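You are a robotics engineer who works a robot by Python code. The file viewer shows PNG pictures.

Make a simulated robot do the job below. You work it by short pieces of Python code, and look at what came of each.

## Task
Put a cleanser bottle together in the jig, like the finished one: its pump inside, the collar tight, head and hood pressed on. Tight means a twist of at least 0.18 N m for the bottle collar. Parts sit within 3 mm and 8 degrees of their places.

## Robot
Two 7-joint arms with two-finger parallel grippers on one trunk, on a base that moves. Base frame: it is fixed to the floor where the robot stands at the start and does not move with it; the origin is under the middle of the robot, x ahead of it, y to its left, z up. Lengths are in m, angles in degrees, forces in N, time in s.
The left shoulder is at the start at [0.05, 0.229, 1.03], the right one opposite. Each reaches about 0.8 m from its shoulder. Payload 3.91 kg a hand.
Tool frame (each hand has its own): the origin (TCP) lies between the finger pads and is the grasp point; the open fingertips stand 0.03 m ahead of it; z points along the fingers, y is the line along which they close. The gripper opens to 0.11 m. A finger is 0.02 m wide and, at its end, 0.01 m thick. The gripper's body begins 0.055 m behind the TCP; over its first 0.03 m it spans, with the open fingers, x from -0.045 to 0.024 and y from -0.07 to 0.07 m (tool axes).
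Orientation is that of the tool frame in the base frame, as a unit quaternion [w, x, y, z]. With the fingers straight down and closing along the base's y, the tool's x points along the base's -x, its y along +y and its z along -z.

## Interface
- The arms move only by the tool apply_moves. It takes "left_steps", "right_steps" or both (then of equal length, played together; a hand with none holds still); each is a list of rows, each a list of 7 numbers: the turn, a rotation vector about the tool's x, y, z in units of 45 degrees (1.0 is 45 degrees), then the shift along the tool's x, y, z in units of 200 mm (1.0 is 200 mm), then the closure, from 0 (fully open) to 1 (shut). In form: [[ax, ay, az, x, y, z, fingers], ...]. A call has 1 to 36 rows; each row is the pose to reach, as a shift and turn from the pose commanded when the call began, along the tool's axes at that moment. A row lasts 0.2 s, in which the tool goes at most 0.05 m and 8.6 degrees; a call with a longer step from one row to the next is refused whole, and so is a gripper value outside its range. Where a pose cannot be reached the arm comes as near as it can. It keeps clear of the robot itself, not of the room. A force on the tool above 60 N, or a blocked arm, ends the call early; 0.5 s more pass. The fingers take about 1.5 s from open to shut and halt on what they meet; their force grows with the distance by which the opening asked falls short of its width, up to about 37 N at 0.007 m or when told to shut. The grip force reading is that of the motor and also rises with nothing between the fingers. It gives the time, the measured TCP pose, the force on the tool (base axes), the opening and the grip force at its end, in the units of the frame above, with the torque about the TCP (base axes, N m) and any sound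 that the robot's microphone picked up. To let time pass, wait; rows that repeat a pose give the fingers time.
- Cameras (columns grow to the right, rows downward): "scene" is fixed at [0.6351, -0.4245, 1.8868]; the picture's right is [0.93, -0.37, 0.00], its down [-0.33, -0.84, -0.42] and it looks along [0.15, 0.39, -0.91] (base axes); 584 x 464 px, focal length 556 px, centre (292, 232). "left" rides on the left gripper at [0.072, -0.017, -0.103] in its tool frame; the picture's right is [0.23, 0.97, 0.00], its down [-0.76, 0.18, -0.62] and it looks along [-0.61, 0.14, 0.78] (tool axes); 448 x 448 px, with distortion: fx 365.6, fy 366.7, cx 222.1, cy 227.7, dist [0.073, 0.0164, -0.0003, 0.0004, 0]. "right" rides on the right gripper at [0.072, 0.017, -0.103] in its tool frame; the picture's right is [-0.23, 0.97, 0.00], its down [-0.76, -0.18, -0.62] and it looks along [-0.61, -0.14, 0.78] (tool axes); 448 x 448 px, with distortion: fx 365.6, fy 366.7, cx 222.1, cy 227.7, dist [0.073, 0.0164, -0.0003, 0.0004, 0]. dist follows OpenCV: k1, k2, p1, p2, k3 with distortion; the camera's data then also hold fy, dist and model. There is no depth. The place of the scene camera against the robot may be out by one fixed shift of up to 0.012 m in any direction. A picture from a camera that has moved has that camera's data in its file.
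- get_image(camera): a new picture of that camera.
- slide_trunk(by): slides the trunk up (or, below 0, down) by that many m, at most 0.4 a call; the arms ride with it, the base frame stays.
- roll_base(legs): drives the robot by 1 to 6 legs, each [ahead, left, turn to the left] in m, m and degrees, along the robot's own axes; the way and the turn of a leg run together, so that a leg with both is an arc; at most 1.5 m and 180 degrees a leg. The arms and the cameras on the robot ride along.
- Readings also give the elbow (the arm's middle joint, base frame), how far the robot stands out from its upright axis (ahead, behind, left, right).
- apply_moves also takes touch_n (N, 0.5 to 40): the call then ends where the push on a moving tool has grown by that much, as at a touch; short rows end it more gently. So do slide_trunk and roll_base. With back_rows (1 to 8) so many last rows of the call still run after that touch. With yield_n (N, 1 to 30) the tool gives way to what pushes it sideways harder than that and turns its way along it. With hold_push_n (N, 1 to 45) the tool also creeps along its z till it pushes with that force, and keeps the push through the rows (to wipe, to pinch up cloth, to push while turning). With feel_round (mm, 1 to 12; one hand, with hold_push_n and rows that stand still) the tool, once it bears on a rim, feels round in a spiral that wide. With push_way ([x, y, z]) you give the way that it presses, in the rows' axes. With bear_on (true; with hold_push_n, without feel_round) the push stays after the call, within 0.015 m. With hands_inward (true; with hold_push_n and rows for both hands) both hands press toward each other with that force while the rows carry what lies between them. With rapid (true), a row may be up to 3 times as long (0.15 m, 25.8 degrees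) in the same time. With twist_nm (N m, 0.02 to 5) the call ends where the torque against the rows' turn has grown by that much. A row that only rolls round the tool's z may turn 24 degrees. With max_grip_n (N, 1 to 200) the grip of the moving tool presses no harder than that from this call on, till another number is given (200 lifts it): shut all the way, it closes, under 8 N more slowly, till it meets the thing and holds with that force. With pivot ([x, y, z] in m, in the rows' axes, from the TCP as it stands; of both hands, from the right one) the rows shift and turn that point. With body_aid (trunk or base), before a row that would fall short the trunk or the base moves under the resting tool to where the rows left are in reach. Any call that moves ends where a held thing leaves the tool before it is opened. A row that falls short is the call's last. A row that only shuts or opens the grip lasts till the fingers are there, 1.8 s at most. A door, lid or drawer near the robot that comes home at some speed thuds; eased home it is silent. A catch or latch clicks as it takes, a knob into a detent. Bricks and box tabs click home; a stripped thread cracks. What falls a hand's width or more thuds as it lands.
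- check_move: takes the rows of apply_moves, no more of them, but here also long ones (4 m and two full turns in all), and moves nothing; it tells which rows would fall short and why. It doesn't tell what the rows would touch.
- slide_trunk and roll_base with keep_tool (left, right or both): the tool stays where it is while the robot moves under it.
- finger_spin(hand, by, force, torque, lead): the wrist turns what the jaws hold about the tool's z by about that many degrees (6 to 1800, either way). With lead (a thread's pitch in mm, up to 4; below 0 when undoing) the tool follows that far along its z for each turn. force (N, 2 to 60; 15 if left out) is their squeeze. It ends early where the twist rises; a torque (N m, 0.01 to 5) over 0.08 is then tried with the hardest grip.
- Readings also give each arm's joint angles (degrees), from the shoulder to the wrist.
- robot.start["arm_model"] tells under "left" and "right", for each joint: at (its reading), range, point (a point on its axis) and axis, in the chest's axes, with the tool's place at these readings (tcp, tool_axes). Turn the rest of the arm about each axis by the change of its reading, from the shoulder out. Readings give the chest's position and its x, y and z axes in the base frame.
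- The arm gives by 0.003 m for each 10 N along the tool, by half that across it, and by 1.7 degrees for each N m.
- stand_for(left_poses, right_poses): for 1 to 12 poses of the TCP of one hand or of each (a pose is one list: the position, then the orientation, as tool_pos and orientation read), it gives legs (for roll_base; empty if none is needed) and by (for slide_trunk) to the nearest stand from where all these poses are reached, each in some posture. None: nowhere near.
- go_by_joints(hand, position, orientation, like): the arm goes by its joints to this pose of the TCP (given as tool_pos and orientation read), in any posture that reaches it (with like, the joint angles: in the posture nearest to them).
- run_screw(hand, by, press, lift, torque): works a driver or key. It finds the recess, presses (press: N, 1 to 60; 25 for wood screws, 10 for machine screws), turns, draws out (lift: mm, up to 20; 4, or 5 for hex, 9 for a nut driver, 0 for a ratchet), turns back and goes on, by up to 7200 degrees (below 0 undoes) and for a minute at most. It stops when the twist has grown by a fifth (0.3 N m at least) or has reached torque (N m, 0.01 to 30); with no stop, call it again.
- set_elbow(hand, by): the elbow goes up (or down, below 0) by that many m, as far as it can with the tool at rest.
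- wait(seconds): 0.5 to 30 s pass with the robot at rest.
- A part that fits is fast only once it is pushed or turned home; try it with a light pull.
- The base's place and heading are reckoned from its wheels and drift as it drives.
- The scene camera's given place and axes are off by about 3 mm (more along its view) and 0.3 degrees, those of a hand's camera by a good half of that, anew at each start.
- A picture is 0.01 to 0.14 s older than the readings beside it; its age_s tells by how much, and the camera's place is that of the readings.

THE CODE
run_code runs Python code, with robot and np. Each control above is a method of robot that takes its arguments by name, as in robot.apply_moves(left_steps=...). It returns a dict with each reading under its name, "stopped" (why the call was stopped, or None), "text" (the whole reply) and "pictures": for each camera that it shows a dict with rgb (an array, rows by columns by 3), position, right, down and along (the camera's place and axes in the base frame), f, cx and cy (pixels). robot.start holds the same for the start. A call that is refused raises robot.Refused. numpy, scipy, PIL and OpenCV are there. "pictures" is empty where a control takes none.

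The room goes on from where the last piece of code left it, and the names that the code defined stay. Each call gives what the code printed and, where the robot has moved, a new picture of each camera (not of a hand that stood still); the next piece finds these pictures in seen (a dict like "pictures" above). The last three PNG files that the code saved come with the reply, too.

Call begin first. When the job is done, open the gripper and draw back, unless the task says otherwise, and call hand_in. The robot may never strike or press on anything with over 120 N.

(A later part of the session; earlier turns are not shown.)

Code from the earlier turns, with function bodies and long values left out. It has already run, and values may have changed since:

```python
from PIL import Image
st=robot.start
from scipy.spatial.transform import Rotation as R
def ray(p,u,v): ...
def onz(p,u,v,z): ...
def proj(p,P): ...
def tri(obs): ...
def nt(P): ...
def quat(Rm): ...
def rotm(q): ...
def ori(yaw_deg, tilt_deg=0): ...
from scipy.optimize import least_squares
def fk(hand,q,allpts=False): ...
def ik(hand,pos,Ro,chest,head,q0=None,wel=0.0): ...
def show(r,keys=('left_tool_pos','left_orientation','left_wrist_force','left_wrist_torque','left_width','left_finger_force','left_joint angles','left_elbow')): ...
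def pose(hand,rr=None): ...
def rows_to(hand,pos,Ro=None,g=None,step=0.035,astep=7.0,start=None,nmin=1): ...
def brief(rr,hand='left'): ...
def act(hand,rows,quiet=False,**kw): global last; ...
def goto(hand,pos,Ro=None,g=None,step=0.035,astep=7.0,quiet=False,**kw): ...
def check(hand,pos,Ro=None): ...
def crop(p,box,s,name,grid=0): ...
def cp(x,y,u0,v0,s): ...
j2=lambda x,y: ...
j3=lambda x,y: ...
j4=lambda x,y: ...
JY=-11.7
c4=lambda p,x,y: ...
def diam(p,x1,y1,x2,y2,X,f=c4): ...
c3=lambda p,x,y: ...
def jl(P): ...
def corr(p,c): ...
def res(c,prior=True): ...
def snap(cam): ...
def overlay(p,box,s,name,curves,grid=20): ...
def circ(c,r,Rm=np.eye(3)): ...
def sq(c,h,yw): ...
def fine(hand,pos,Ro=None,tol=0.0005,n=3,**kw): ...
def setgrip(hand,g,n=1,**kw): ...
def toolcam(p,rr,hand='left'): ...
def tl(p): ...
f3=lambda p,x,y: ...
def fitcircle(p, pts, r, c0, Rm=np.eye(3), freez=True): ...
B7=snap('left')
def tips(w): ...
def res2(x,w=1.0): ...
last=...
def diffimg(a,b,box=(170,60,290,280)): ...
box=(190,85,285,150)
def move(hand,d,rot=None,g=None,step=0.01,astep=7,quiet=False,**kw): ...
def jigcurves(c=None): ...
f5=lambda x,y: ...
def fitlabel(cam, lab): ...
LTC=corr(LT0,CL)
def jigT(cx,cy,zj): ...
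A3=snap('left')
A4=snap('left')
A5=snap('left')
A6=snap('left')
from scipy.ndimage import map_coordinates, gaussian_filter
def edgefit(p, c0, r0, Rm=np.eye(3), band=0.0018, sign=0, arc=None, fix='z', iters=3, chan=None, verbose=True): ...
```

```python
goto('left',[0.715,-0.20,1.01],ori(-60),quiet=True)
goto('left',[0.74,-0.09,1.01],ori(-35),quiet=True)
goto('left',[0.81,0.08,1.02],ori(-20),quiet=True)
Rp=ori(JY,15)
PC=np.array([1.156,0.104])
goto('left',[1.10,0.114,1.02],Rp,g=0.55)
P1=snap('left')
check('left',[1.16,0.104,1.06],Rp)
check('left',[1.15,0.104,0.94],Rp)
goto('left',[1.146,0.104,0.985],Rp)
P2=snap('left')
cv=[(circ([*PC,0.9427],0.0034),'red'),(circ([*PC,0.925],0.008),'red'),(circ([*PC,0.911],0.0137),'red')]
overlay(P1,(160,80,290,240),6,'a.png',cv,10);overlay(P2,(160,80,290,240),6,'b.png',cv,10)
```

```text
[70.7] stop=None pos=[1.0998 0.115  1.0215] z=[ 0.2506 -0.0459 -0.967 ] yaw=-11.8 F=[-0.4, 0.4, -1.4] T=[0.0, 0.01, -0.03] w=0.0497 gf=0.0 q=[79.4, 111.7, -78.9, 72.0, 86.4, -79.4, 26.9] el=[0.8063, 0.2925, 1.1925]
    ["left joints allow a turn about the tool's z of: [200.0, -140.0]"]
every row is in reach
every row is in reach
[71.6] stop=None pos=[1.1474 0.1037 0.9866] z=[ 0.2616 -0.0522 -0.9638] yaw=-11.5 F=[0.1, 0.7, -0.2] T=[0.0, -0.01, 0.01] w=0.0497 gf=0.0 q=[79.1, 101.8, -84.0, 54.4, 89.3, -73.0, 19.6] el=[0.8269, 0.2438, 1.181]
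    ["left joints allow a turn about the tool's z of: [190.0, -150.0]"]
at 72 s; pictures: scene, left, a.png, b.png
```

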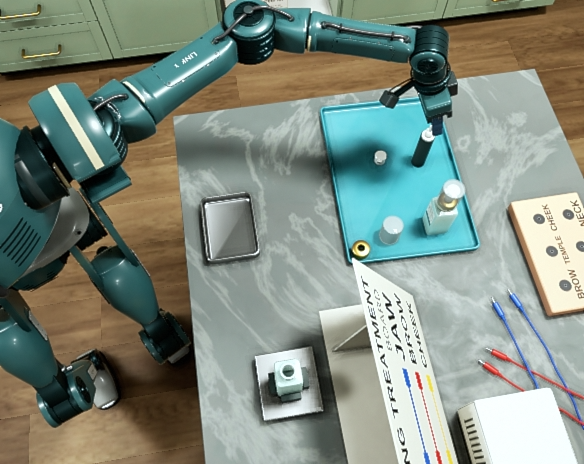

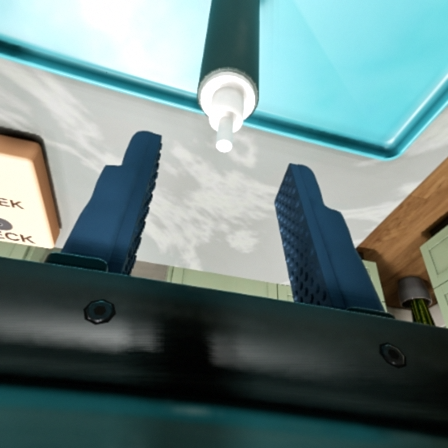

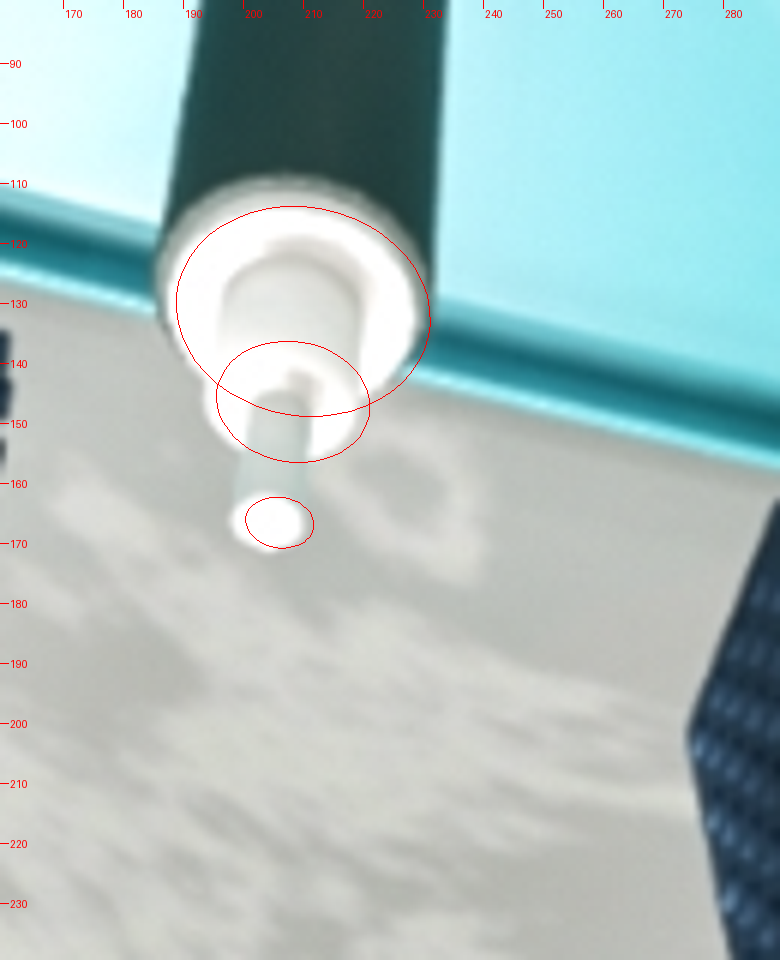

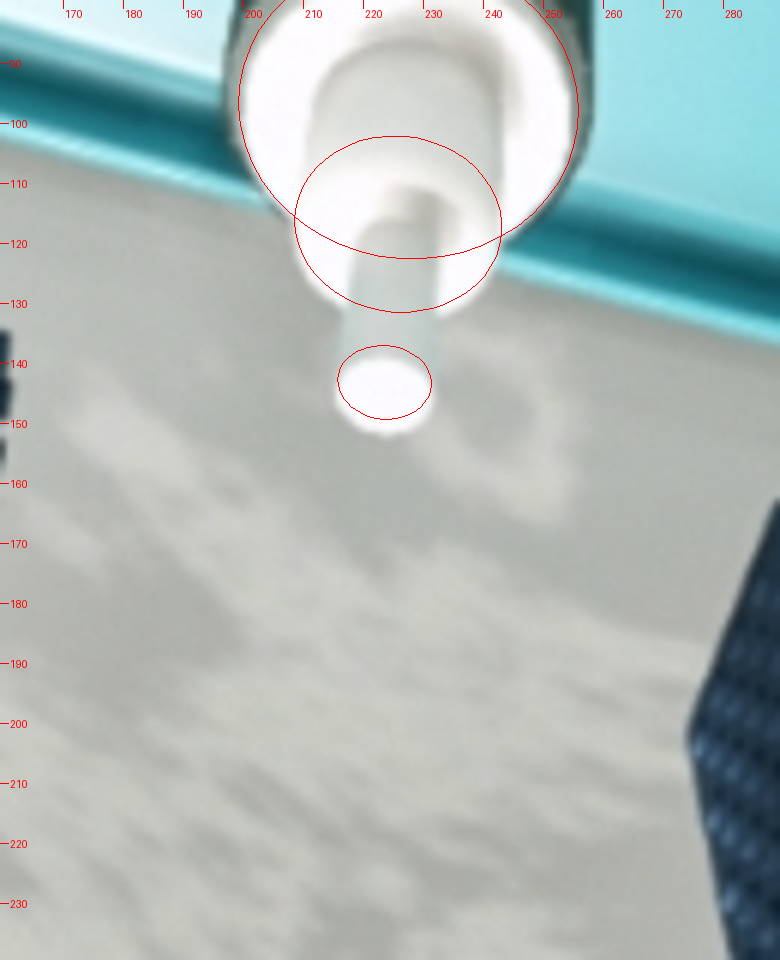

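```python
setgrip('left',0.85);G85=snap('left')
setgrip('left',0.72)
YO=0.0023
tip=np.array([1.1563,0.1040,0.9160])-YO*Rp[:,1]
tcp=tip-0.03*Rp[:,2];print(tcp)
goto('left',tcp+[0,0,0.02],Rp,step=0.01)
goto('left',tcp,Rp,step=0.004,touch_n=3)
P3=snap('left')
def tipsm(w): return [(C+[0,YO,0],col) for C,col in tips(w)]
overlay({**LTC,'rgb':G85['rgb']},(150,110,290,240),7,'a.png',tipsm(0.0165),10)
overlay(P3,(150,110,290,240),7,'b.png',cv,10)
```

```text
[72.9] stop=None pos=[1.1459 0.1027 0.9862] z=[ 0.2618 -0.0502 -0.9638] yaw=-11.4 F=[0.3, 1.1, 0.1] T=[-0.01, -0.01, -0.03] w=0.0166 gf=0.0 q=[79.0, 102.2, -84.1, 55.0, 89.3, -72.9, 19.9] el=[0.8257, 0.2469, 1.1819]
    ["left joints allow a turn about the tool's z of: [190.0, -150.0]"]
[73.5] stop=None pos=[1.1459 0.1026 0.9863] z=[ 0.2618 -0.0502 -0.9638] yaw=-11.4 F=[-0.2, 0.4, -0.3] T=[0.0, 0.01, 0.01] w=0.0306 gf=0.0 q=[79.0, 102.2, -84.1, 55.0, 89.3, -72.9, 19.9] el=[0.8257, 0.2469, 1.1819]
    ["left joints allow a turn about the tool's z of: [190.0, -150.0]"]
[1.1482 0.1033 0.945 ]
[74.6] stop=None pos=[1.1499 0.1042 0.9646] z=[ 0.2521 -0.05   -0.9664] yaw=-11.8 F=[-0.1, -0.4, -0.2] T=[-0.01, 0.01, -0.02] w=0.0306 gf=0.1 q=[78.3, 100.7, -88.0, 52.4, 92.8, -69.6, 18.0] el=[0.8292, 0.2405, 1.1802]
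    ["left joints allow a turn about the tool's z of: [190.0, -150.0]"]
[76.1] stop=None pos=[1.1463 0.1038 0.9446] z=[ 0.2513 -0.0579 -0.9662] yaw=-11.9 F=[-0.5, 0.0, 1.0] T=[0.02, 0.02, 0.02] w=0.0306 gf=0.0 q=[77.5, 100.6, -92.3, 52.8, 96.4, -65.5, 18.3] el=[0.8322, 0.2392, 1.1761]
    ["left joints allow a turn about the tool's z of: [190.0, -150.0]"]
at 76 s; pictures: scene, left, a.png, b.png
```

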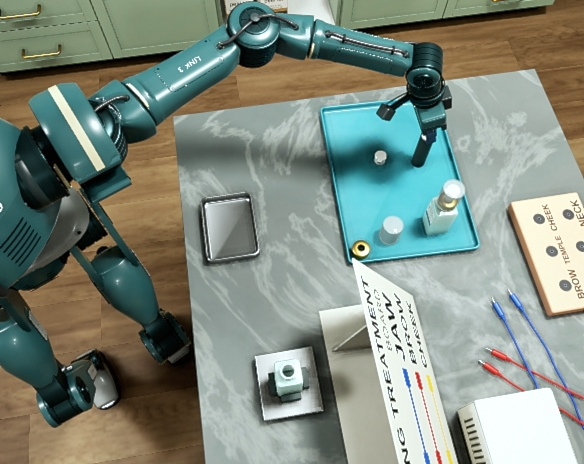

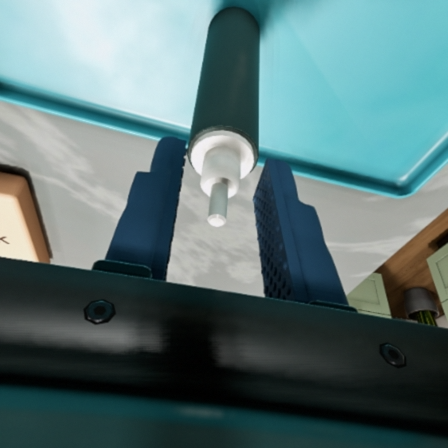

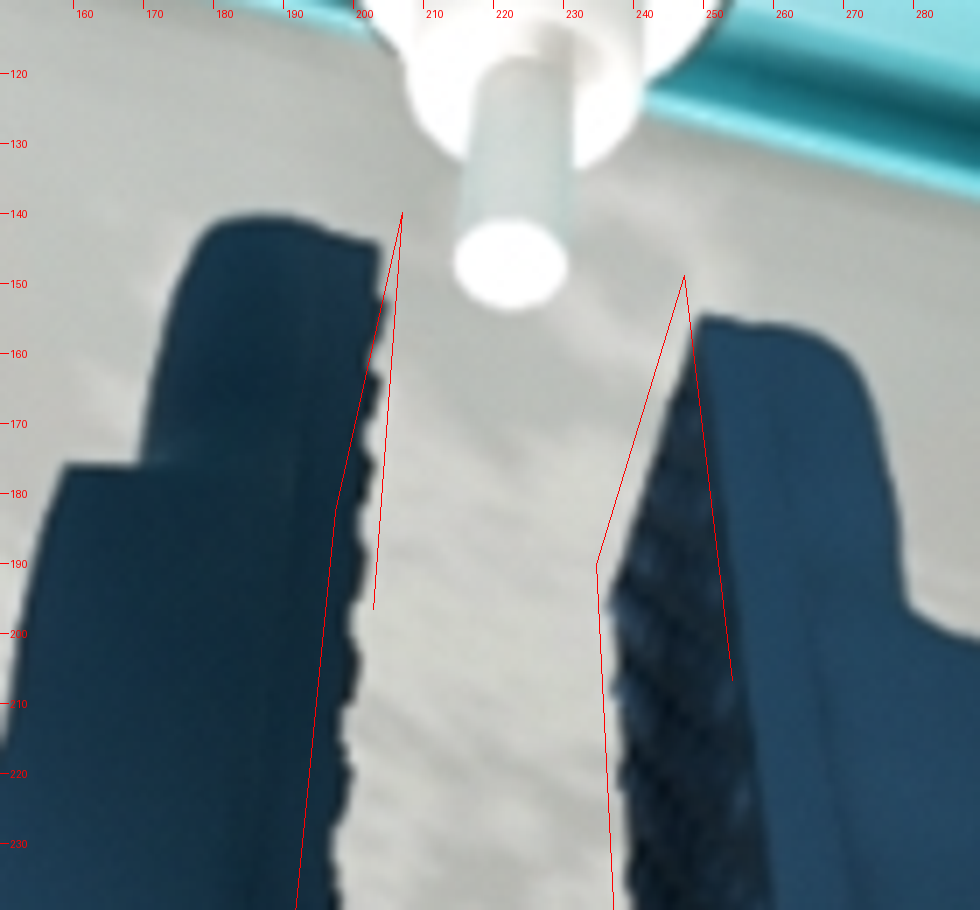

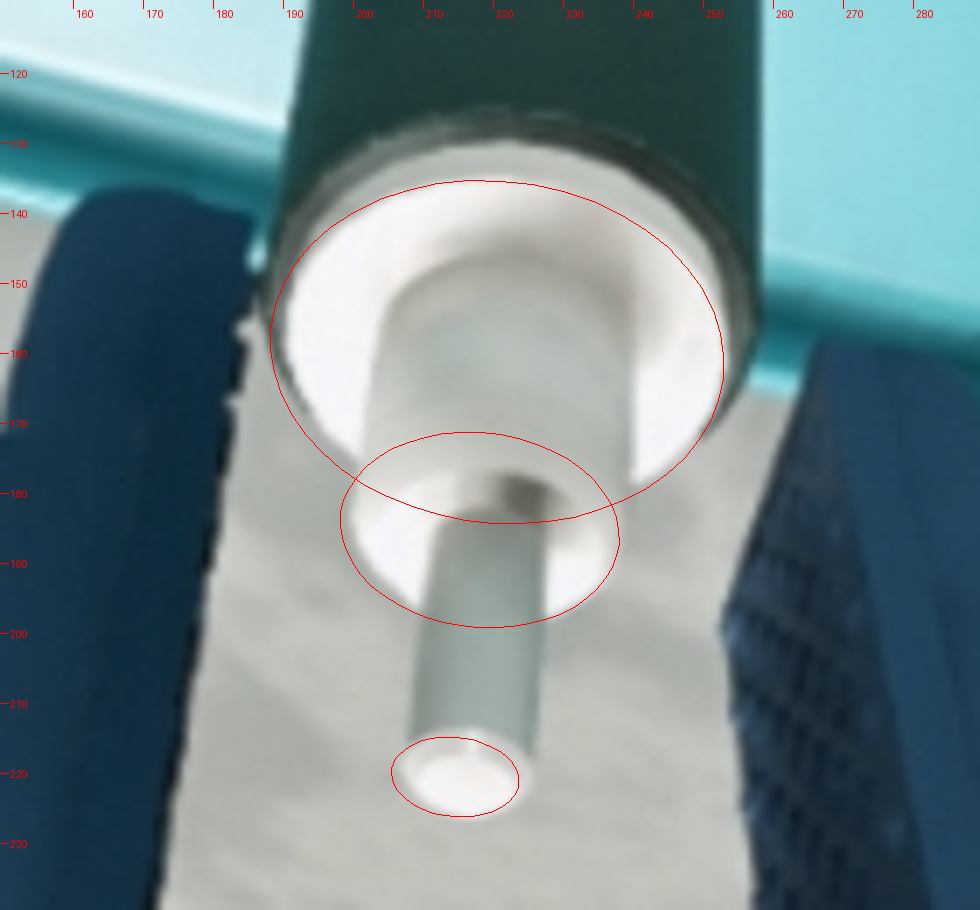

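```python
LTN=dict(LTC);LTN['position']=np.array([0.072,-0.0171,-0.103])
def tn(p): return {**LTN,'rgb':p['rgb']}
setgrip('left',0.81)
setgrip('left',1.0,max_grip_n=20)
setgrip('left',1.0,n=3)
P4=snap('left')
move('left',[0,0,0.012],step=0.003,touch_n=5)
P5=snap('left')
crop(P4,(150,0,290,240),4,'a.png',10);crop(P5,(150,0,290,240),4,'b.png',10)
```

```text
[76.8] stop=None pos=[1.1473 0.1034 0.9454] z=[ 0.2513 -0.0579 -0.9662] yaw=-11.9 F=[0.7, 0.7, -0.5] T=[-0.02, -0.03, 0.0] w=0.0205 gf=0.1 q=[77.5, 100.3, -92.3, 52.4, 96.5, -65.6, 18.1] el=[0.8327, 0.2397, 1.1773]
    ["left joints allow a turn about the tool's z of: [190.0, -150.0]"]
[77.6] stop=None pos=[1.1472 0.1035 0.9456] z=[ 0.2513 -0.0579 -0.9662] yaw=-11.9 F=[-0.6, -0.6, 0.6] T=[0.01, 0.0, 0.05] w=0.0148 gf=17.3 q=[77.5, 100.4, -92.2, 52.5, 96.4, -65.6, 18.1] el=[0.8327, 0.2397, 1.1773]
    ["left joints allow a turn about the tool's z of: [190.0, -150.0]"]
[78.3] stop=None pos=[1.1472 0.1035 0.9456] z=[ 0.2513 -0.0579 -0.9662] yaw=-11.9 F=[-0.1, 0.6, 0.8] T=[-0.01, 0.0, -0.01] w=0.0148 gf=17.2 q=[77.5, 100.4, -92.2, 52.5, 96.4, -65.6, 18.1] el=[0.8327, 0.2397, 1.1773]
    ["left joints allow a turn about the tool's z of: [190.0, -150.0]"]
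[79.6] stop=None pos=[1.148  0.1041 0.958 ] z=[ 0.2513 -0.0579 -0.9662] yaw=-11.9 F=[1.2, 0.7, 0.6] T=[0.01, 0.02, 0.01] w=0.0148 gf=17.6 q=[77.7, 101.0, -89.6, 53.1, 94.6, -67.8, 18.3] el=[0.8297, 0.2409, 1.1806]
    ["left joints allow a turn about the tool's z of: [190.0, -150.0]"]
at 80 s; pictures: scene, left, a.png, b.png
```

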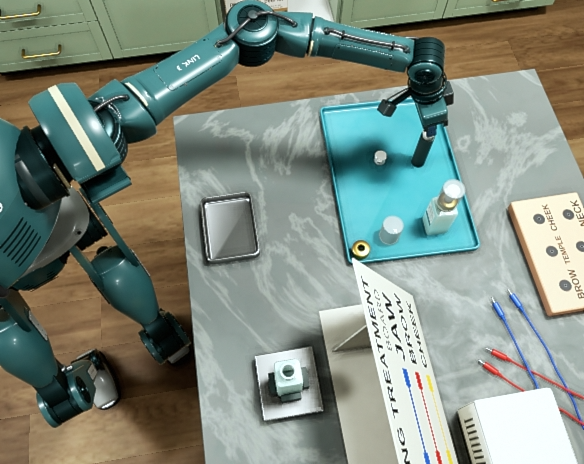

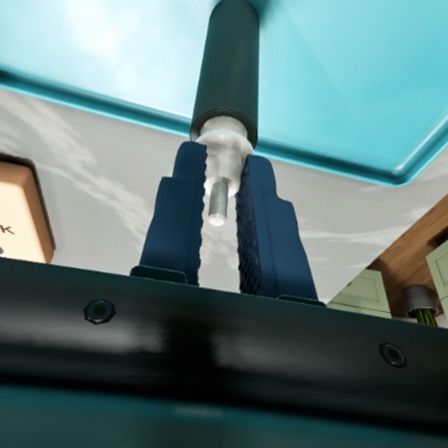

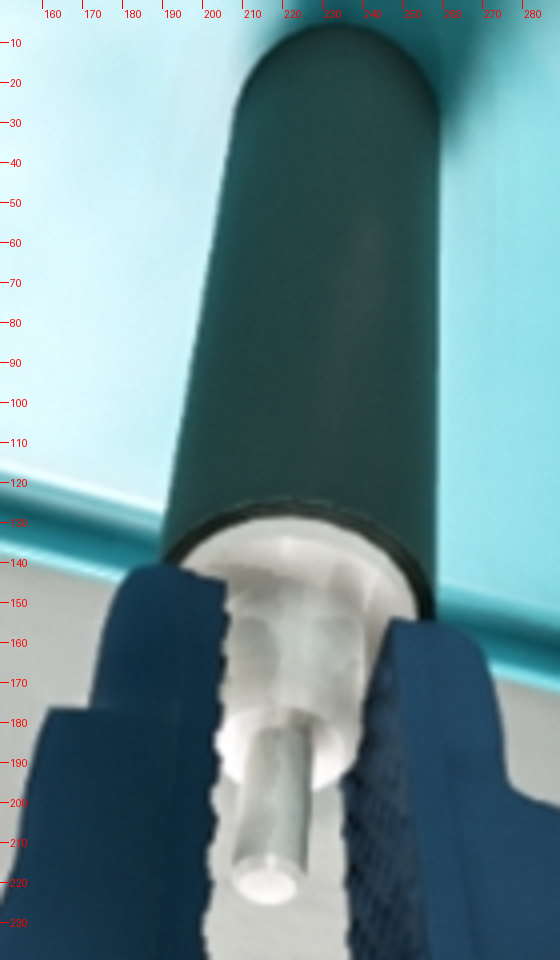

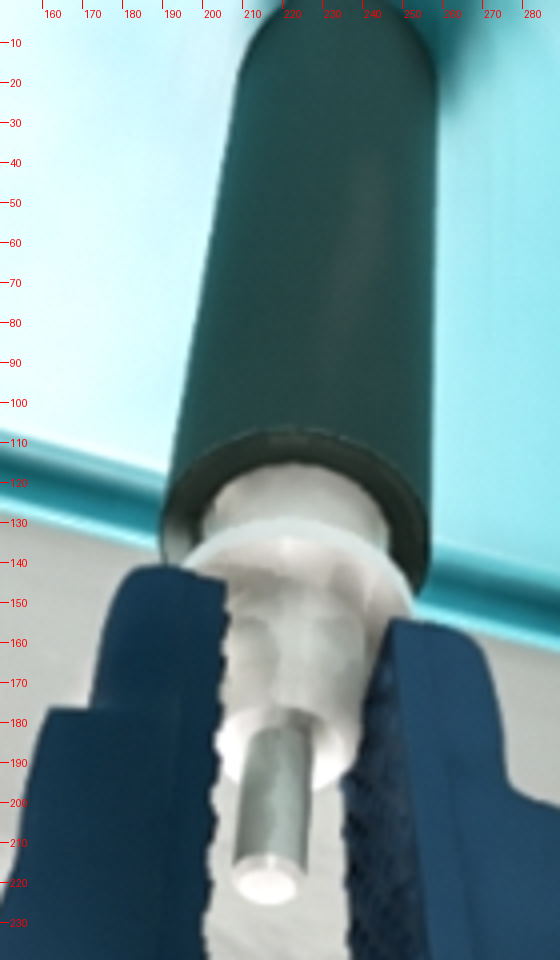

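```python
move('left',[0,0,0.04],step=0.005,touch_n=4)
P6=snap('left')
crop(P6,(150,0,290,240),4,'a.png',10)
if last['stopped'] is None:
    move('left',[0,0,0.07],step=0.005,touch_n=4)
    P7=snap('left')
    crop(P7,(150,0,290,240),4,'b.png',10)
```

```text
[81.8] stop=None pos=[1.1472 0.1034 0.9979] z=[ 0.2513 -0.0579 -0.9662] yaw=-11.9 F=[0.7, 0.0, 0.7] T=[-0.04, -0.01, -0.04] w=0.0148 gf=17.7 q=[78.1, 101.7, -80.7, 53.5, 89.0, -75.3, 18.3] el=[0.8284, 0.2456, 1.1852]
    ["left joints allow a turn about the tool's z of: [190.0, -150.0]"]
[85.3] stop=None pos=[1.146  0.1033 1.0679] z=[ 0.2513 -0.0579 -0.9662] yaw=-11.9 F=[0.3, 0.0, 0.5] T=[0.01, 0.01, -0.01] w=0.0148 gf=17.3 q=[78.9, 99.7, -63.5, 50.9, 77.7, -88.8, 15.9] el=[0.8285, 0.233, 1.1879]
    ["left joints allow a turn about the tool's z of: [180.0, -150.0]"]
at 85 s; pictures: scene, left, a.png, b.png
```

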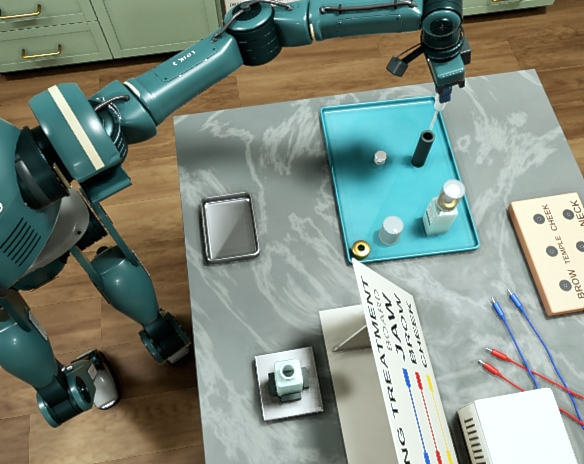

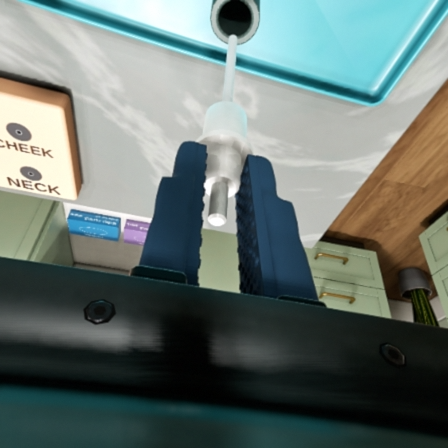

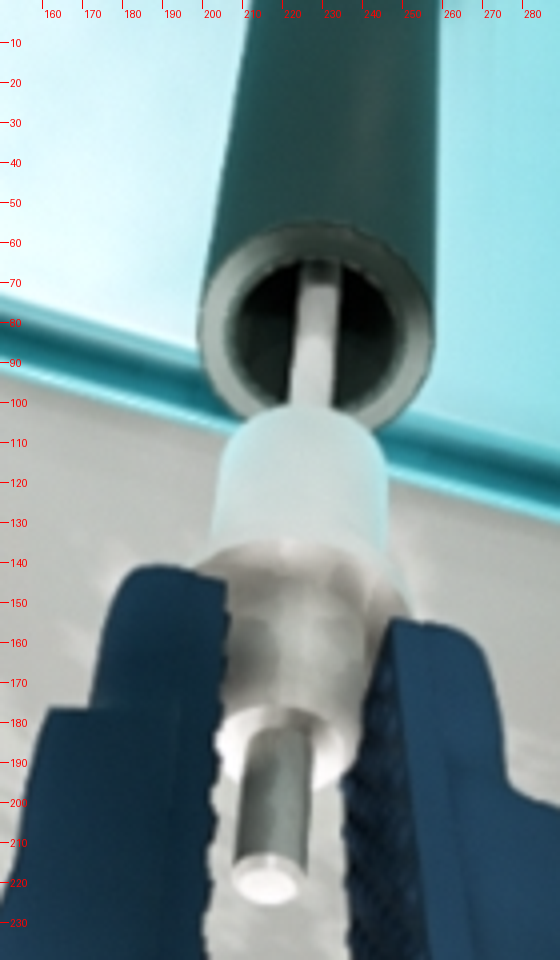

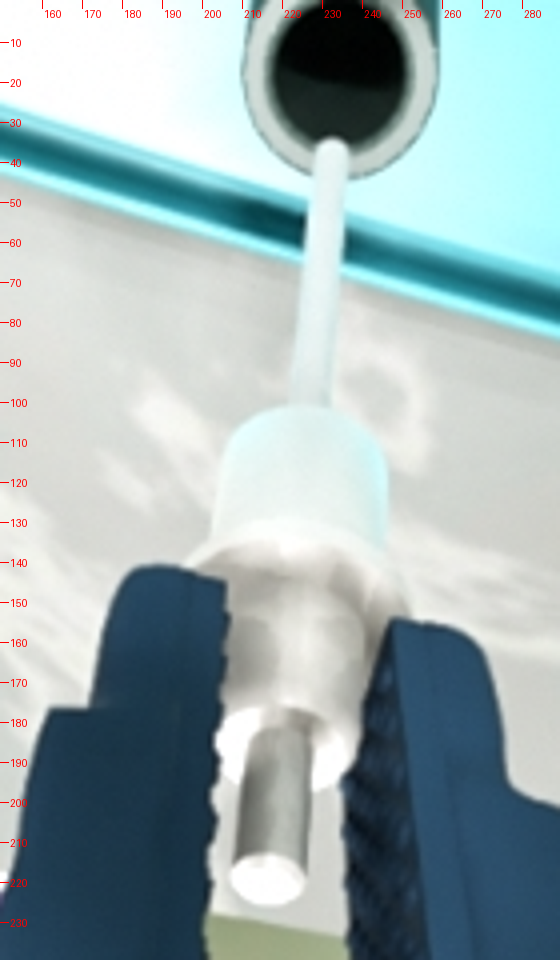

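```python
pP,RP=pose('left');seat=np.array([1.1472,0.1035,0.9456])
def wc(p,hand='left',rr=None,pos=None,Rm=None):
    # world camera from nominal mount and a TCP pose
    if pos is None:pos,Rm=pose(hand,rr)
    q=dict(LTN);q['rgb']=p['rgb'];q['position']=pos+Rm@LTN['position']
    for k in('right','down','along'):q[k]=Rm@LTN[k]
    return q
# pump axis relative to the TCP (world axes), from the picture with the pump in hand
q=wc(P7,pos=np.zeros(3),Rm=RP)
f4=lambda x,y:cp(x,y,150,0,4)
print('stem top',onz(q,*f4(267,880),-0.0012),'boss top',onz(q,*f4(288,752),-0.019))
q6=wc(P6,pos=np.zeros(3),Rm=RP)
edgefit(q6,[0.0085,-0.002,-0.0523-0.036],0.0147,band=0.003,arc=list(range(60,300,4)))
q7=wc(P7,pos=np.zeros(3),Rm=RP)
for z in(-0.125,-0.13,-0.135):print('tip',onz(q7,*f4(332,152),z))
move('left',[0,0,0.025])
goto('left',[0.85,0.075,1.095],RP,step=0.03,quiet=True)
goto('left',[0.765,-0.11,1.095],RP,step=0.03)
goto('left',[0.697,-0.2515,1.085],RP,step=0.025)
P8=snap('left');print(diffimg(P7,P8,(205,140,245,230)))
crop(P8,(150,0,290,240),4,'a.png',10)
```

```text
stem top [ 0.007  -0.002  -0.0012] boss top [ 0.0089 -0.0012 -0.019 ]
circle [ 0.0081 -0.0023 -0.0883] 0.01509 n 57 med 0.097
tip [ 0.0031 -0.0022 -0.125 ]
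tip [ 0.0055 -0.0024 -0.13  ]
tip [ 0.008  -0.0025 -0.135 ]
[86.3] stop=None pos=[1.1462 0.1045 1.0923] z=[ 0.2494 -0.0575 -0.9667] yaw=-11.7 F=[0.0, -0.5, -0.8] T=[-0.05, -0.02, 0.01] w=0.0148 gf=17.6 q=[79.4, 97.7, -56.0, 48.8, 71.6, -94.0, 14.2] el=[0.8323, 0.2277, 1.1874]
    ["left joints allow a turn about the tool's z of: [180.0, -150.0]"]
[90.6] stop=None pos=[ 0.7648 -0.1088  1.095 ] z=[ 0.2524 -0.0642 -0.9655] yaw=-12.0 F=[0.0, -0.4, -0.5] T=[-0.02, 0.01, -0.04] w=0.0148 gf=17.5 q=[70.4, 82.8, -46.5, 125.7, 86.8, -114.6, 103.7] el=[0.8461, 0.149, 1.1685]
    ["left joints allow a turn about the tool's z of: [270.0, -60.0]"]
[92.5] stop=None pos=[ 0.6983 -0.2528  1.0845] z=[ 0.2481 -0.0516 -0.9674] yaw=-11.8 F=[0.0, 0.4, 0.1] T=[0.01, -0.01, 0.01] w=0.0148 gf=17.6 q=[97.8, 54.5, -82.1, 103.7, 83.9, -108.7, 112.2] el=[0.8125, 0.0017, 1.1993]
    ["left joints allow a turn about the tool's z of: [280.0, -60.0]"]
(0.782, -1, -1)
at 92 s; pictures: scene, left, a.png
```

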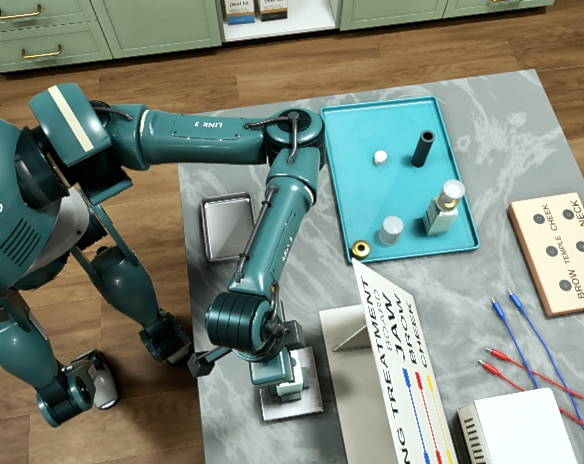

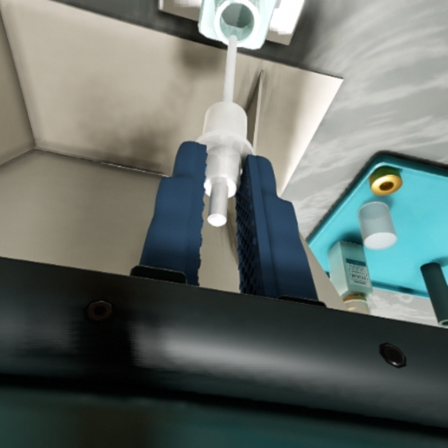

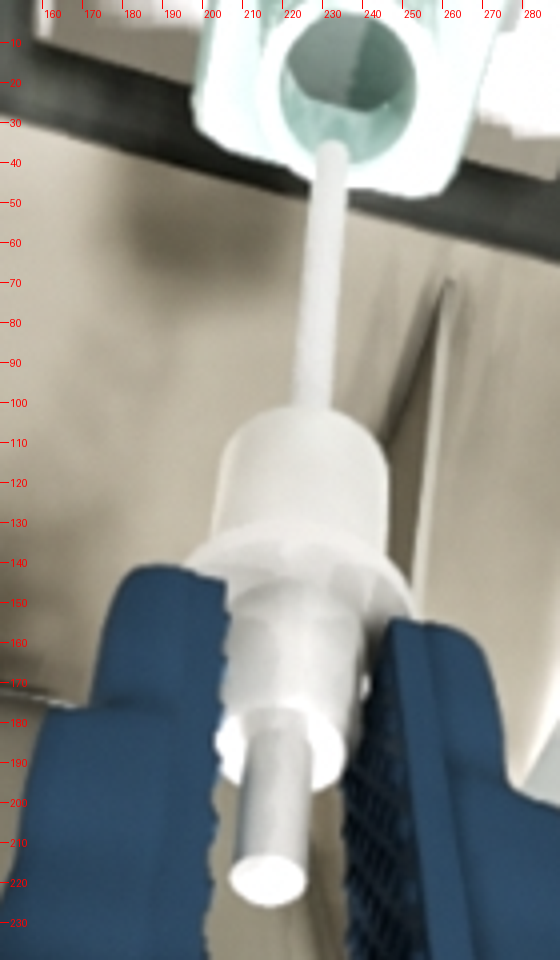

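```python
p,Rm=pose('left')
c,_=edgefit(wc(P8),[0.7055,-0.2525,0.934],0.0103,sign=1,band=0.003,arc=list(range(0,360,4)))
print('rel',c-p)
axis_rel=RP.T@np.array([0.008,-0.0022,-0.06])
d=c[:2]-(p+Rm@axis_rel)[:2];print(d)
move('left',[d[0],d[1],-0.005])
move('left',[0,0,-0.068],step=0.005,touch_n=3)
P9=snap('left');p,Rm=pose('left')
c,_=edgefit(wc(P9),[0.7055,-0.2525,0.934],0.0103,sign=1,band=0.003,arc=list(range(70,290,4)))
print('rel',c-p,'pump',Rm@axis_rel)
overlay(wc(P9),(170,40,280,180),7,'a.png',[(circ(c,0.0103),'red'),(circ(p+Rm@axis_rel,0.0096),'blue')],10)
crop(P6,(170,40,280,180),7,'b.png',10)
```

```text
circle [ 0.7048 -0.2529  0.934 ] 0.01024 n 84 med 0.045
rel [ 0.0065 -0.0001 -0.1505]
[-0.0013  0.0018]
[93.1] stop=None pos=[ 0.6969 -0.2517  1.0792] z=[ 0.2479 -0.0536 -0.9673] yaw=-11.8 F=[0.1, 0.2, -0.2] T=[0.0, 0.0, -0.02] w=0.0148 gf=17.9 q=[98.4, 54.9, -84.1, 104.7, 84.1, -107.2, 112.9] el=[0.816, 0.0033, 1.2012]
    ["left joints allow a turn about the tool's z of: [280.0, -60.0]"]
[96.4] stop=None pos=[ 0.6971 -0.2491  1.0103] z=[ 0.2479 -0.0536 -0.9673] yaw=-11.8 F=[0.9, 0.7, 0.1] T=[0.0, 0.01, -0.01] w=0.0148 gf=17.5 q=[90.7, 56.5, -86.7, 107.2, 78.1, -99.9, 114.7] el=[0.8185, 0.0085, 1.178]
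    ["left joints allow a turn about the tool's z of: [280.0, -60.0]"]
circle [ 0.7032 -0.2518  0.934 ] 0.01018 n 55 med 0.06
rel [ 0.0061 -0.0027 -0.0763] pump [ 0.0078 -0.0019 -0.06  ]
at 96 s; pictures: scene, left, a.png, b.png
```

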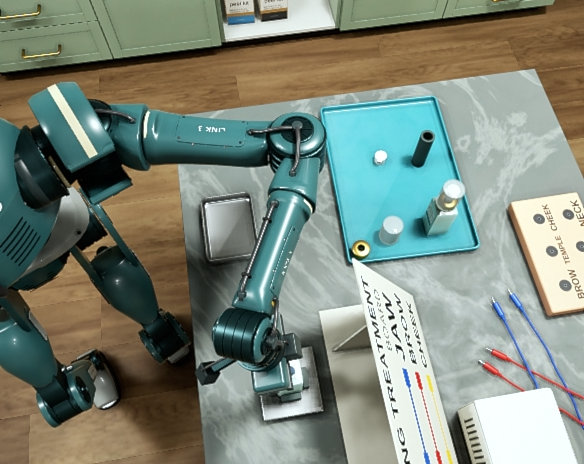

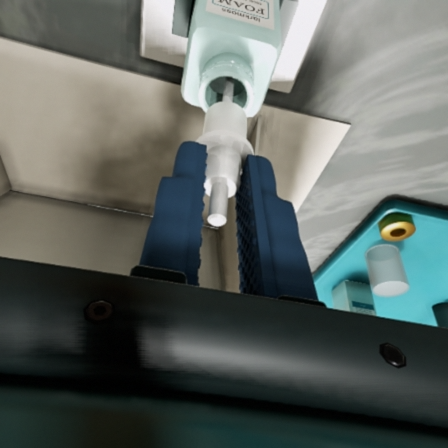

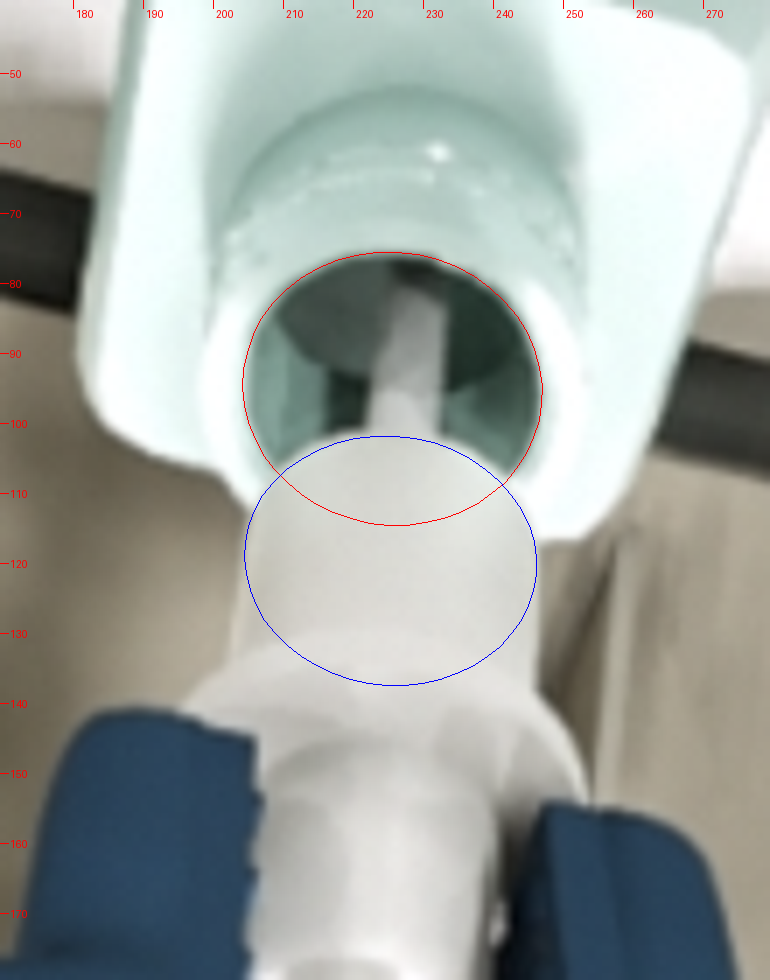

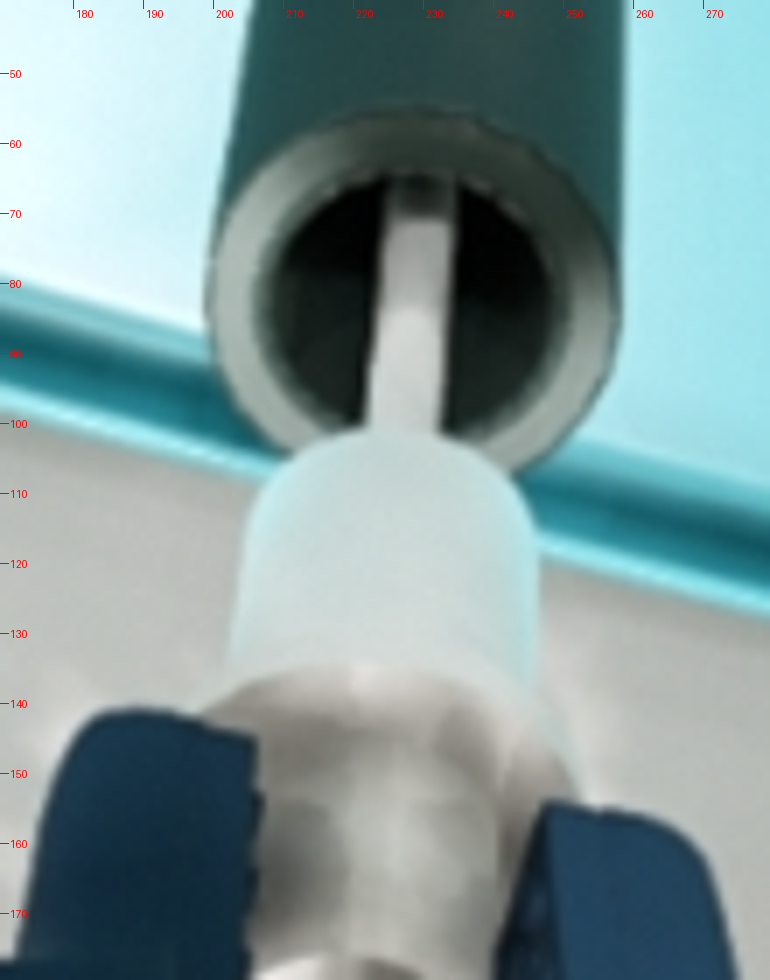

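```python
RC=toolcam(st['pictures']['right'],st,'right');RC['position']=np.array([0.072,0.017,-0.103])
def lookpose(target,az,el,D,uv=(235,205),roll=0):
    # right-hand TCP pose with target at pixel uv; tool x points to the right of the view direction
    v=np.array([np.cos(np.radians(az))*np.cos(np.radians(el)),np.sin(np.radians(az))*np.cos(np.radians(el)),np.sin(np.radians(el))])
    o,d=ray(RC,*uv)
    side=np.cross(v,[0,0,1]);side/=np.linalg.norm(side)
    xs=-RC['down']-(-RC['down']@d)*d;xs/=np.linalg.norm(xs)
    A=np.c_[d,xs,np.cross(d,xs)];B=np.c_[v,side,np.cross(v,side)]
    Rm=R.from_rotvec(v*np.radians(roll)).as_matrix()@B@A.T
    C=np.array(target)-D*v
    return C-Rm@RC['position'],Rm
chest=np.array(last['chest position']);hd=last['robot x, y, heading'][2];print(chest,hd,last['right_joint angles'])
TG=[0.705,-0.252,0.96]
for az in(42,48,54):
    pos,Rm=lookpose(TG,az,-8,0.28)
    print(az,pos,Rm[:,2],Rm[:,0])
    for q0 in([60,30,0,40,0,30,0],[60,30,0,40,0,-30,0],[60,30,40,40,-60,40,-100],[60,20,40,40,60,-40,100],last['right_joint angles']):
        q,e,ea,el=ik('right',pos,Rm,chest,hd,np.array(q0,float));print('   ',np.round(q),round(e,4),round(ea,1),el)
```

```text
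[0.3039 0.1368 1.1725] -77.5 [0.1, 117.2, 26.3, 112.7, -54.2, 100.9, -147.3]
42 [ 0.5917 -0.352   0.9858] [ 0.9891  0.1187 -0.0868] [ 0.1387 -0.9487  0.2842]
    [ 62.   6. -74.  61. -34.  32. -15.] 0.0 0.0 [ 0.1397 -0.2333  1.0301]
    [ 62.   6. -75.  61. -34.  32. -15.] 0.0 0.0 [ 0.1397 -0.2335  1.0304]
    [ 56.   4. -64.  61. -50.  36.  -7.] 0.0 0.0 [ 0.1462 -0.2194  1.0082]
    [ 60.   5. -70.  61. 139. -33. 168.] 0.0 0.0 [ 0.1418 -0.228   1.021 ]
    [-66. 147.  52. 111.  72.  15. -81.] 0.1869 14.3 [-0.0066 -0.2397  1.2704]
48 [ 0.6027 -0.3633  0.9858] [ 0.9713  0.2214 -0.0868] [ 0.2371 -0.929   0.2842]
    [ 66.  -1. -77.  46. -26.  44. -22.] 0.0 0.0 [ 0.1756 -0.2342  1.0499]
    [ 66.  -1. -77.  46. -26.  44. -22.] 0.0 0.0 [ 0.1756 -0.2342  1.0499]
    [ 65.  -1. -75.  46. -28.  45. -21.] 0.0 0.0 [ 0.1759 -0.2332  1.0478]
    [ 59.  -3. -60.  46. 131. -49. 166.] 0.0 0.0 [ 0.1844 -0.2174  1.023 ]
    [-66. 147.  52. 109.  59.  16. -69.] 0.2002 17.2 [-0.0066 -0.2397  1.2705]
54 [ 0.6149 -0.3734  0.9858] [ 0.9429  0.3217 -0.0868] [ 0.3329 -0.8991  0.2842]
    [ 70. -15. -77.  17. -22.  64. -29.] 0.0 0.0 [ 0.2466 -0.2133  1.0778]
    [ 70. -15. -77.  17. -22.  64. -29.] 0.0 0.0 [ 0.2466 -0.2133  1.0778]
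    [ 70. -15. -77.  17. -22.  64. -29.] 0.0 0.0 [ 0.2466 -0.2133  1.0778]
    [ 66. -17. -41.  17. 119. -68. 156.] 0.0 0.0 [ 0.2525 -0.2048  1.0664]
    [-66. 147.  53. 107.  49.  18. -61.] 0.2147 20.4 [-0.0065 -0.2396  1.2707]
at 96 s; pictures: none, as the robot has not moved
```

```python
move('left',[0,0,0.072],step=0.01)
RPOS,RROT=lookpose(TG,48,-8,0.28)
pre=RPOS+np.array([-0.14,-0.04,0.09])
q,e,ea,el=ik('right',pre,RROT,chest,hd,np.array([66.,-1,-77,46,-26,44,-22]));print(q,e,el)
last=robot.go_by_joints(hand='right',position=pre.tolist(),orientation=quat(RROT),like=q.tolist())
brief(last,'right');brief(last,'left');print(last['chest position'])
```

```text
[98.5] stop=None pos=[ 0.6964 -0.2514  1.0834] z=[ 0.2479 -0.0536 -0.9673] yaw=-11.8 F=[0.3, 0.5, 0.0] T=[-0.03, -0.02, 0.01] w=0.0148 gf=17.8 q=[99.2, 55.0, -85.0, 104.6, 84.5, -106.8, 112.9] el=[0.8139, 0.0013, 1.2093]
    ["left joints allow a turn about the tool's z of: [280.0, -60.0]"]
[ 67.1525  22.5728 -64.745   69.1993 -37.2668  51.137   -4.0238] 5.119053760505582e-08 [ 0.0504 -0.2507  1.0666]
[102.7] stop=None pos=[ 0.4632 -0.4029  1.0757] z=[ 0.9711  0.2232 -0.0848] yaw=177.0 F=[0.1, -0.9, -0.3] T=[-0.01, 0.0, 0.0] w=0.1101 gf=0.0 q=[67.5, 22.5, -65.7, 69.0, -36.1, 50.8, -4.7] el=[0.0481, -0.2504, 1.0707]
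[102.7] stop=None pos=[ 0.6965 -0.2516  1.0839] z=[ 0.2479 -0.0536 -0.9673] yaw=-11.8 F=[-0.4, 0.7, -0.1] T=[0.01, 0.02, 0.0] w=0.0148 gf=17.8 q=[99.4, 54.9, -85.0, 104.5, 84.7, -107.0, 112.8] el=[0.8151, 0.0056, 1.2035]
[0.3025, 0.1368, 1.1734]
at 103 s; pictures: scene, right, left
```

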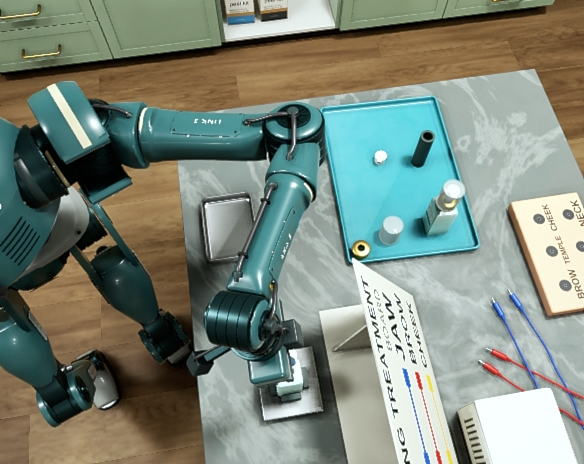

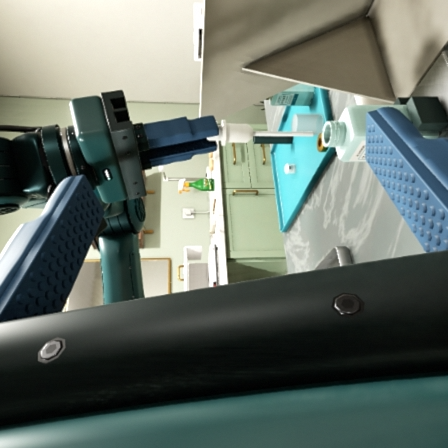

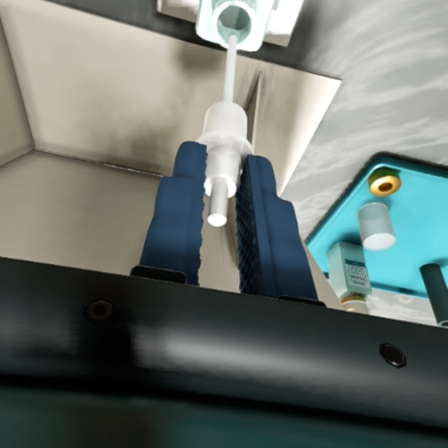

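```python
goto('right',RPOS,RROT,step=0.025)
move('left',[0,0,-0.076],step=0.005,touch_n=3)
def rcrop(p,box,s,name,curves=()):
    # side view, turned upright
    overlay(p,box,s,name,curves,grid=0);im=Image.open(name).transpose(Image.ROTATE_270);im.save(name)
Q1=snap('right');P10=snap('left')
print(proj(Q1,[[0.705,-0.252,0.934],[0.705,-0.252,1.0]]))
rcrop(Q1,(170,150,330,260),7,'a.png',[(circ([0.705,-0.252,0.9325],0.0135),'red')])
```

```text
[104.6] stop=None pos=[ 0.6014 -0.3639  0.9854] z=[ 0.9712  0.2237 -0.0826] yaw=177.3 F=[0.4, -0.5, -0.1] T=[0.0, 0.01, 0.0] w=0.1101 gf=0.0 q=[61.8, -2.2, -66.9, 45.4, -38.9, 47.0, -17.8] el=[0.1794, -0.2244, 1.0369]
    ["right joints allow a turn about the tool's z of: [210.0, -160.0]"]
[108.2] stop=None pos=[ 0.6967 -0.2509  1.0074] z=[ 0.2479 -0.0536 -0.9673] yaw=-11.8 F=[0.5, 0.2, 0.2] T=[0.01, -0.04, 0.0] w=0.0148 gf=17.2 q=[90.8, 56.4, -87.9, 107.1, 77.8, -98.9, 114.9] el=[0.8209, 0.0081, 1.1757]
    ["left joints allow a turn about the tool's z of: [280.0, -60.0]"]
[[267.4083 202.6798]
 [181.8157 202.6171]]
at 108 s; pictures: scene, right, left, a.png
```

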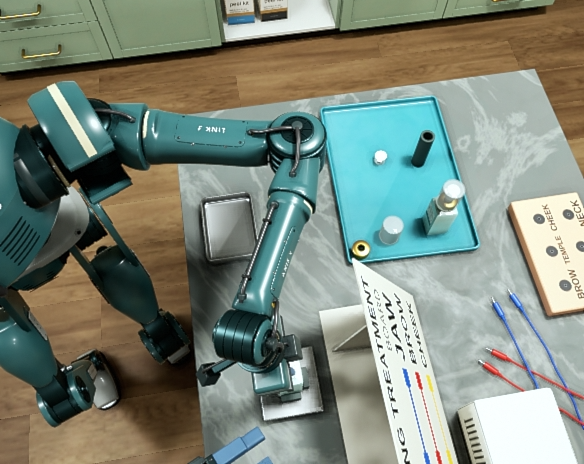

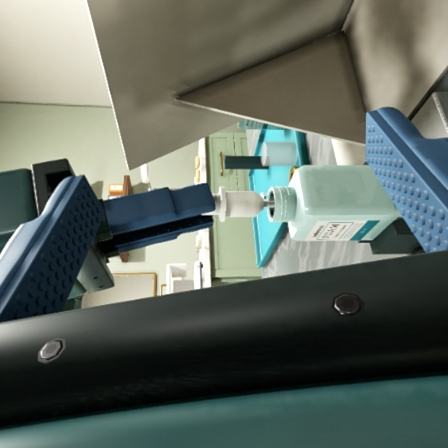

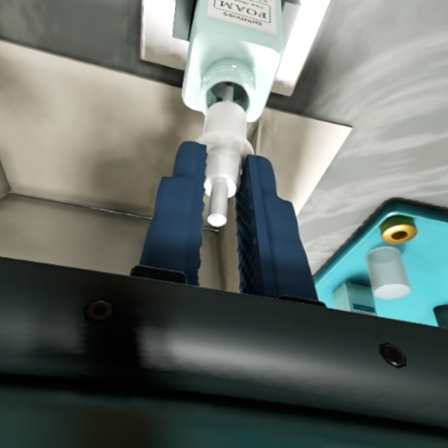

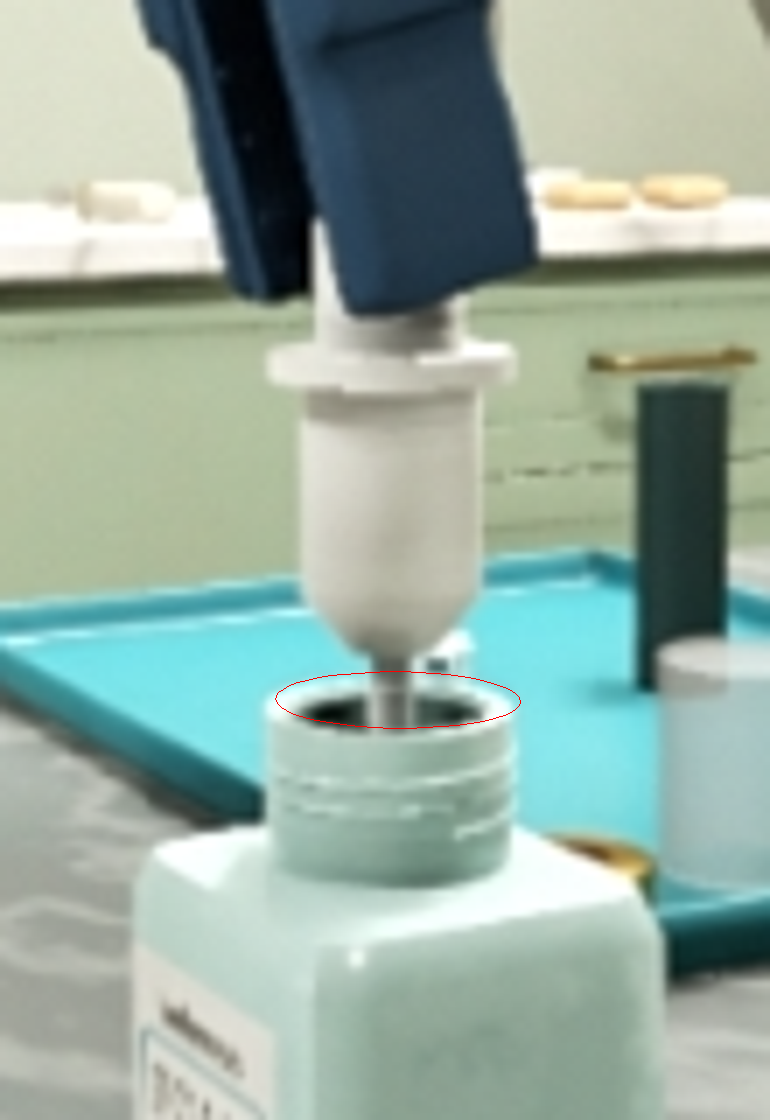

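```python
move('left',[0,0,-0.043],step=0.002,touch_n=3)
Q2=snap('right');rcrop(Q2,(170,150,330,260),7,'a.png')
```

```text
[112.9] stop=stopped in row 21 (left hand): the force on the tool changed by as much as was asked; the commanded pose now lies on the row's line, as far along as the tool got pos=[ 0.6961 -0.2511  0.9709] z=[ 0.2479 -0.0536 -0.9673] yaw=-11.8 F=[-0.7, -1.0, 0.1] T=[-0.01, 0.0, 0.01] w=0.0148 gf=17.4 q=[86.8, 56.3, -90.1, 107.0, 74.2, -94.4, 116.0] el=[0.8183, 0.0092, 1.1673]
    ["left joints allow a turn about the tool's z of: [290.0, -60.0]", "stopped in row 21 (left hand): the force on the tool changed by as much as was asked; the commanded pose now lies on the row's line, as far along as the tool got"]
at 113 s; pictures: scene, left, a.png
```

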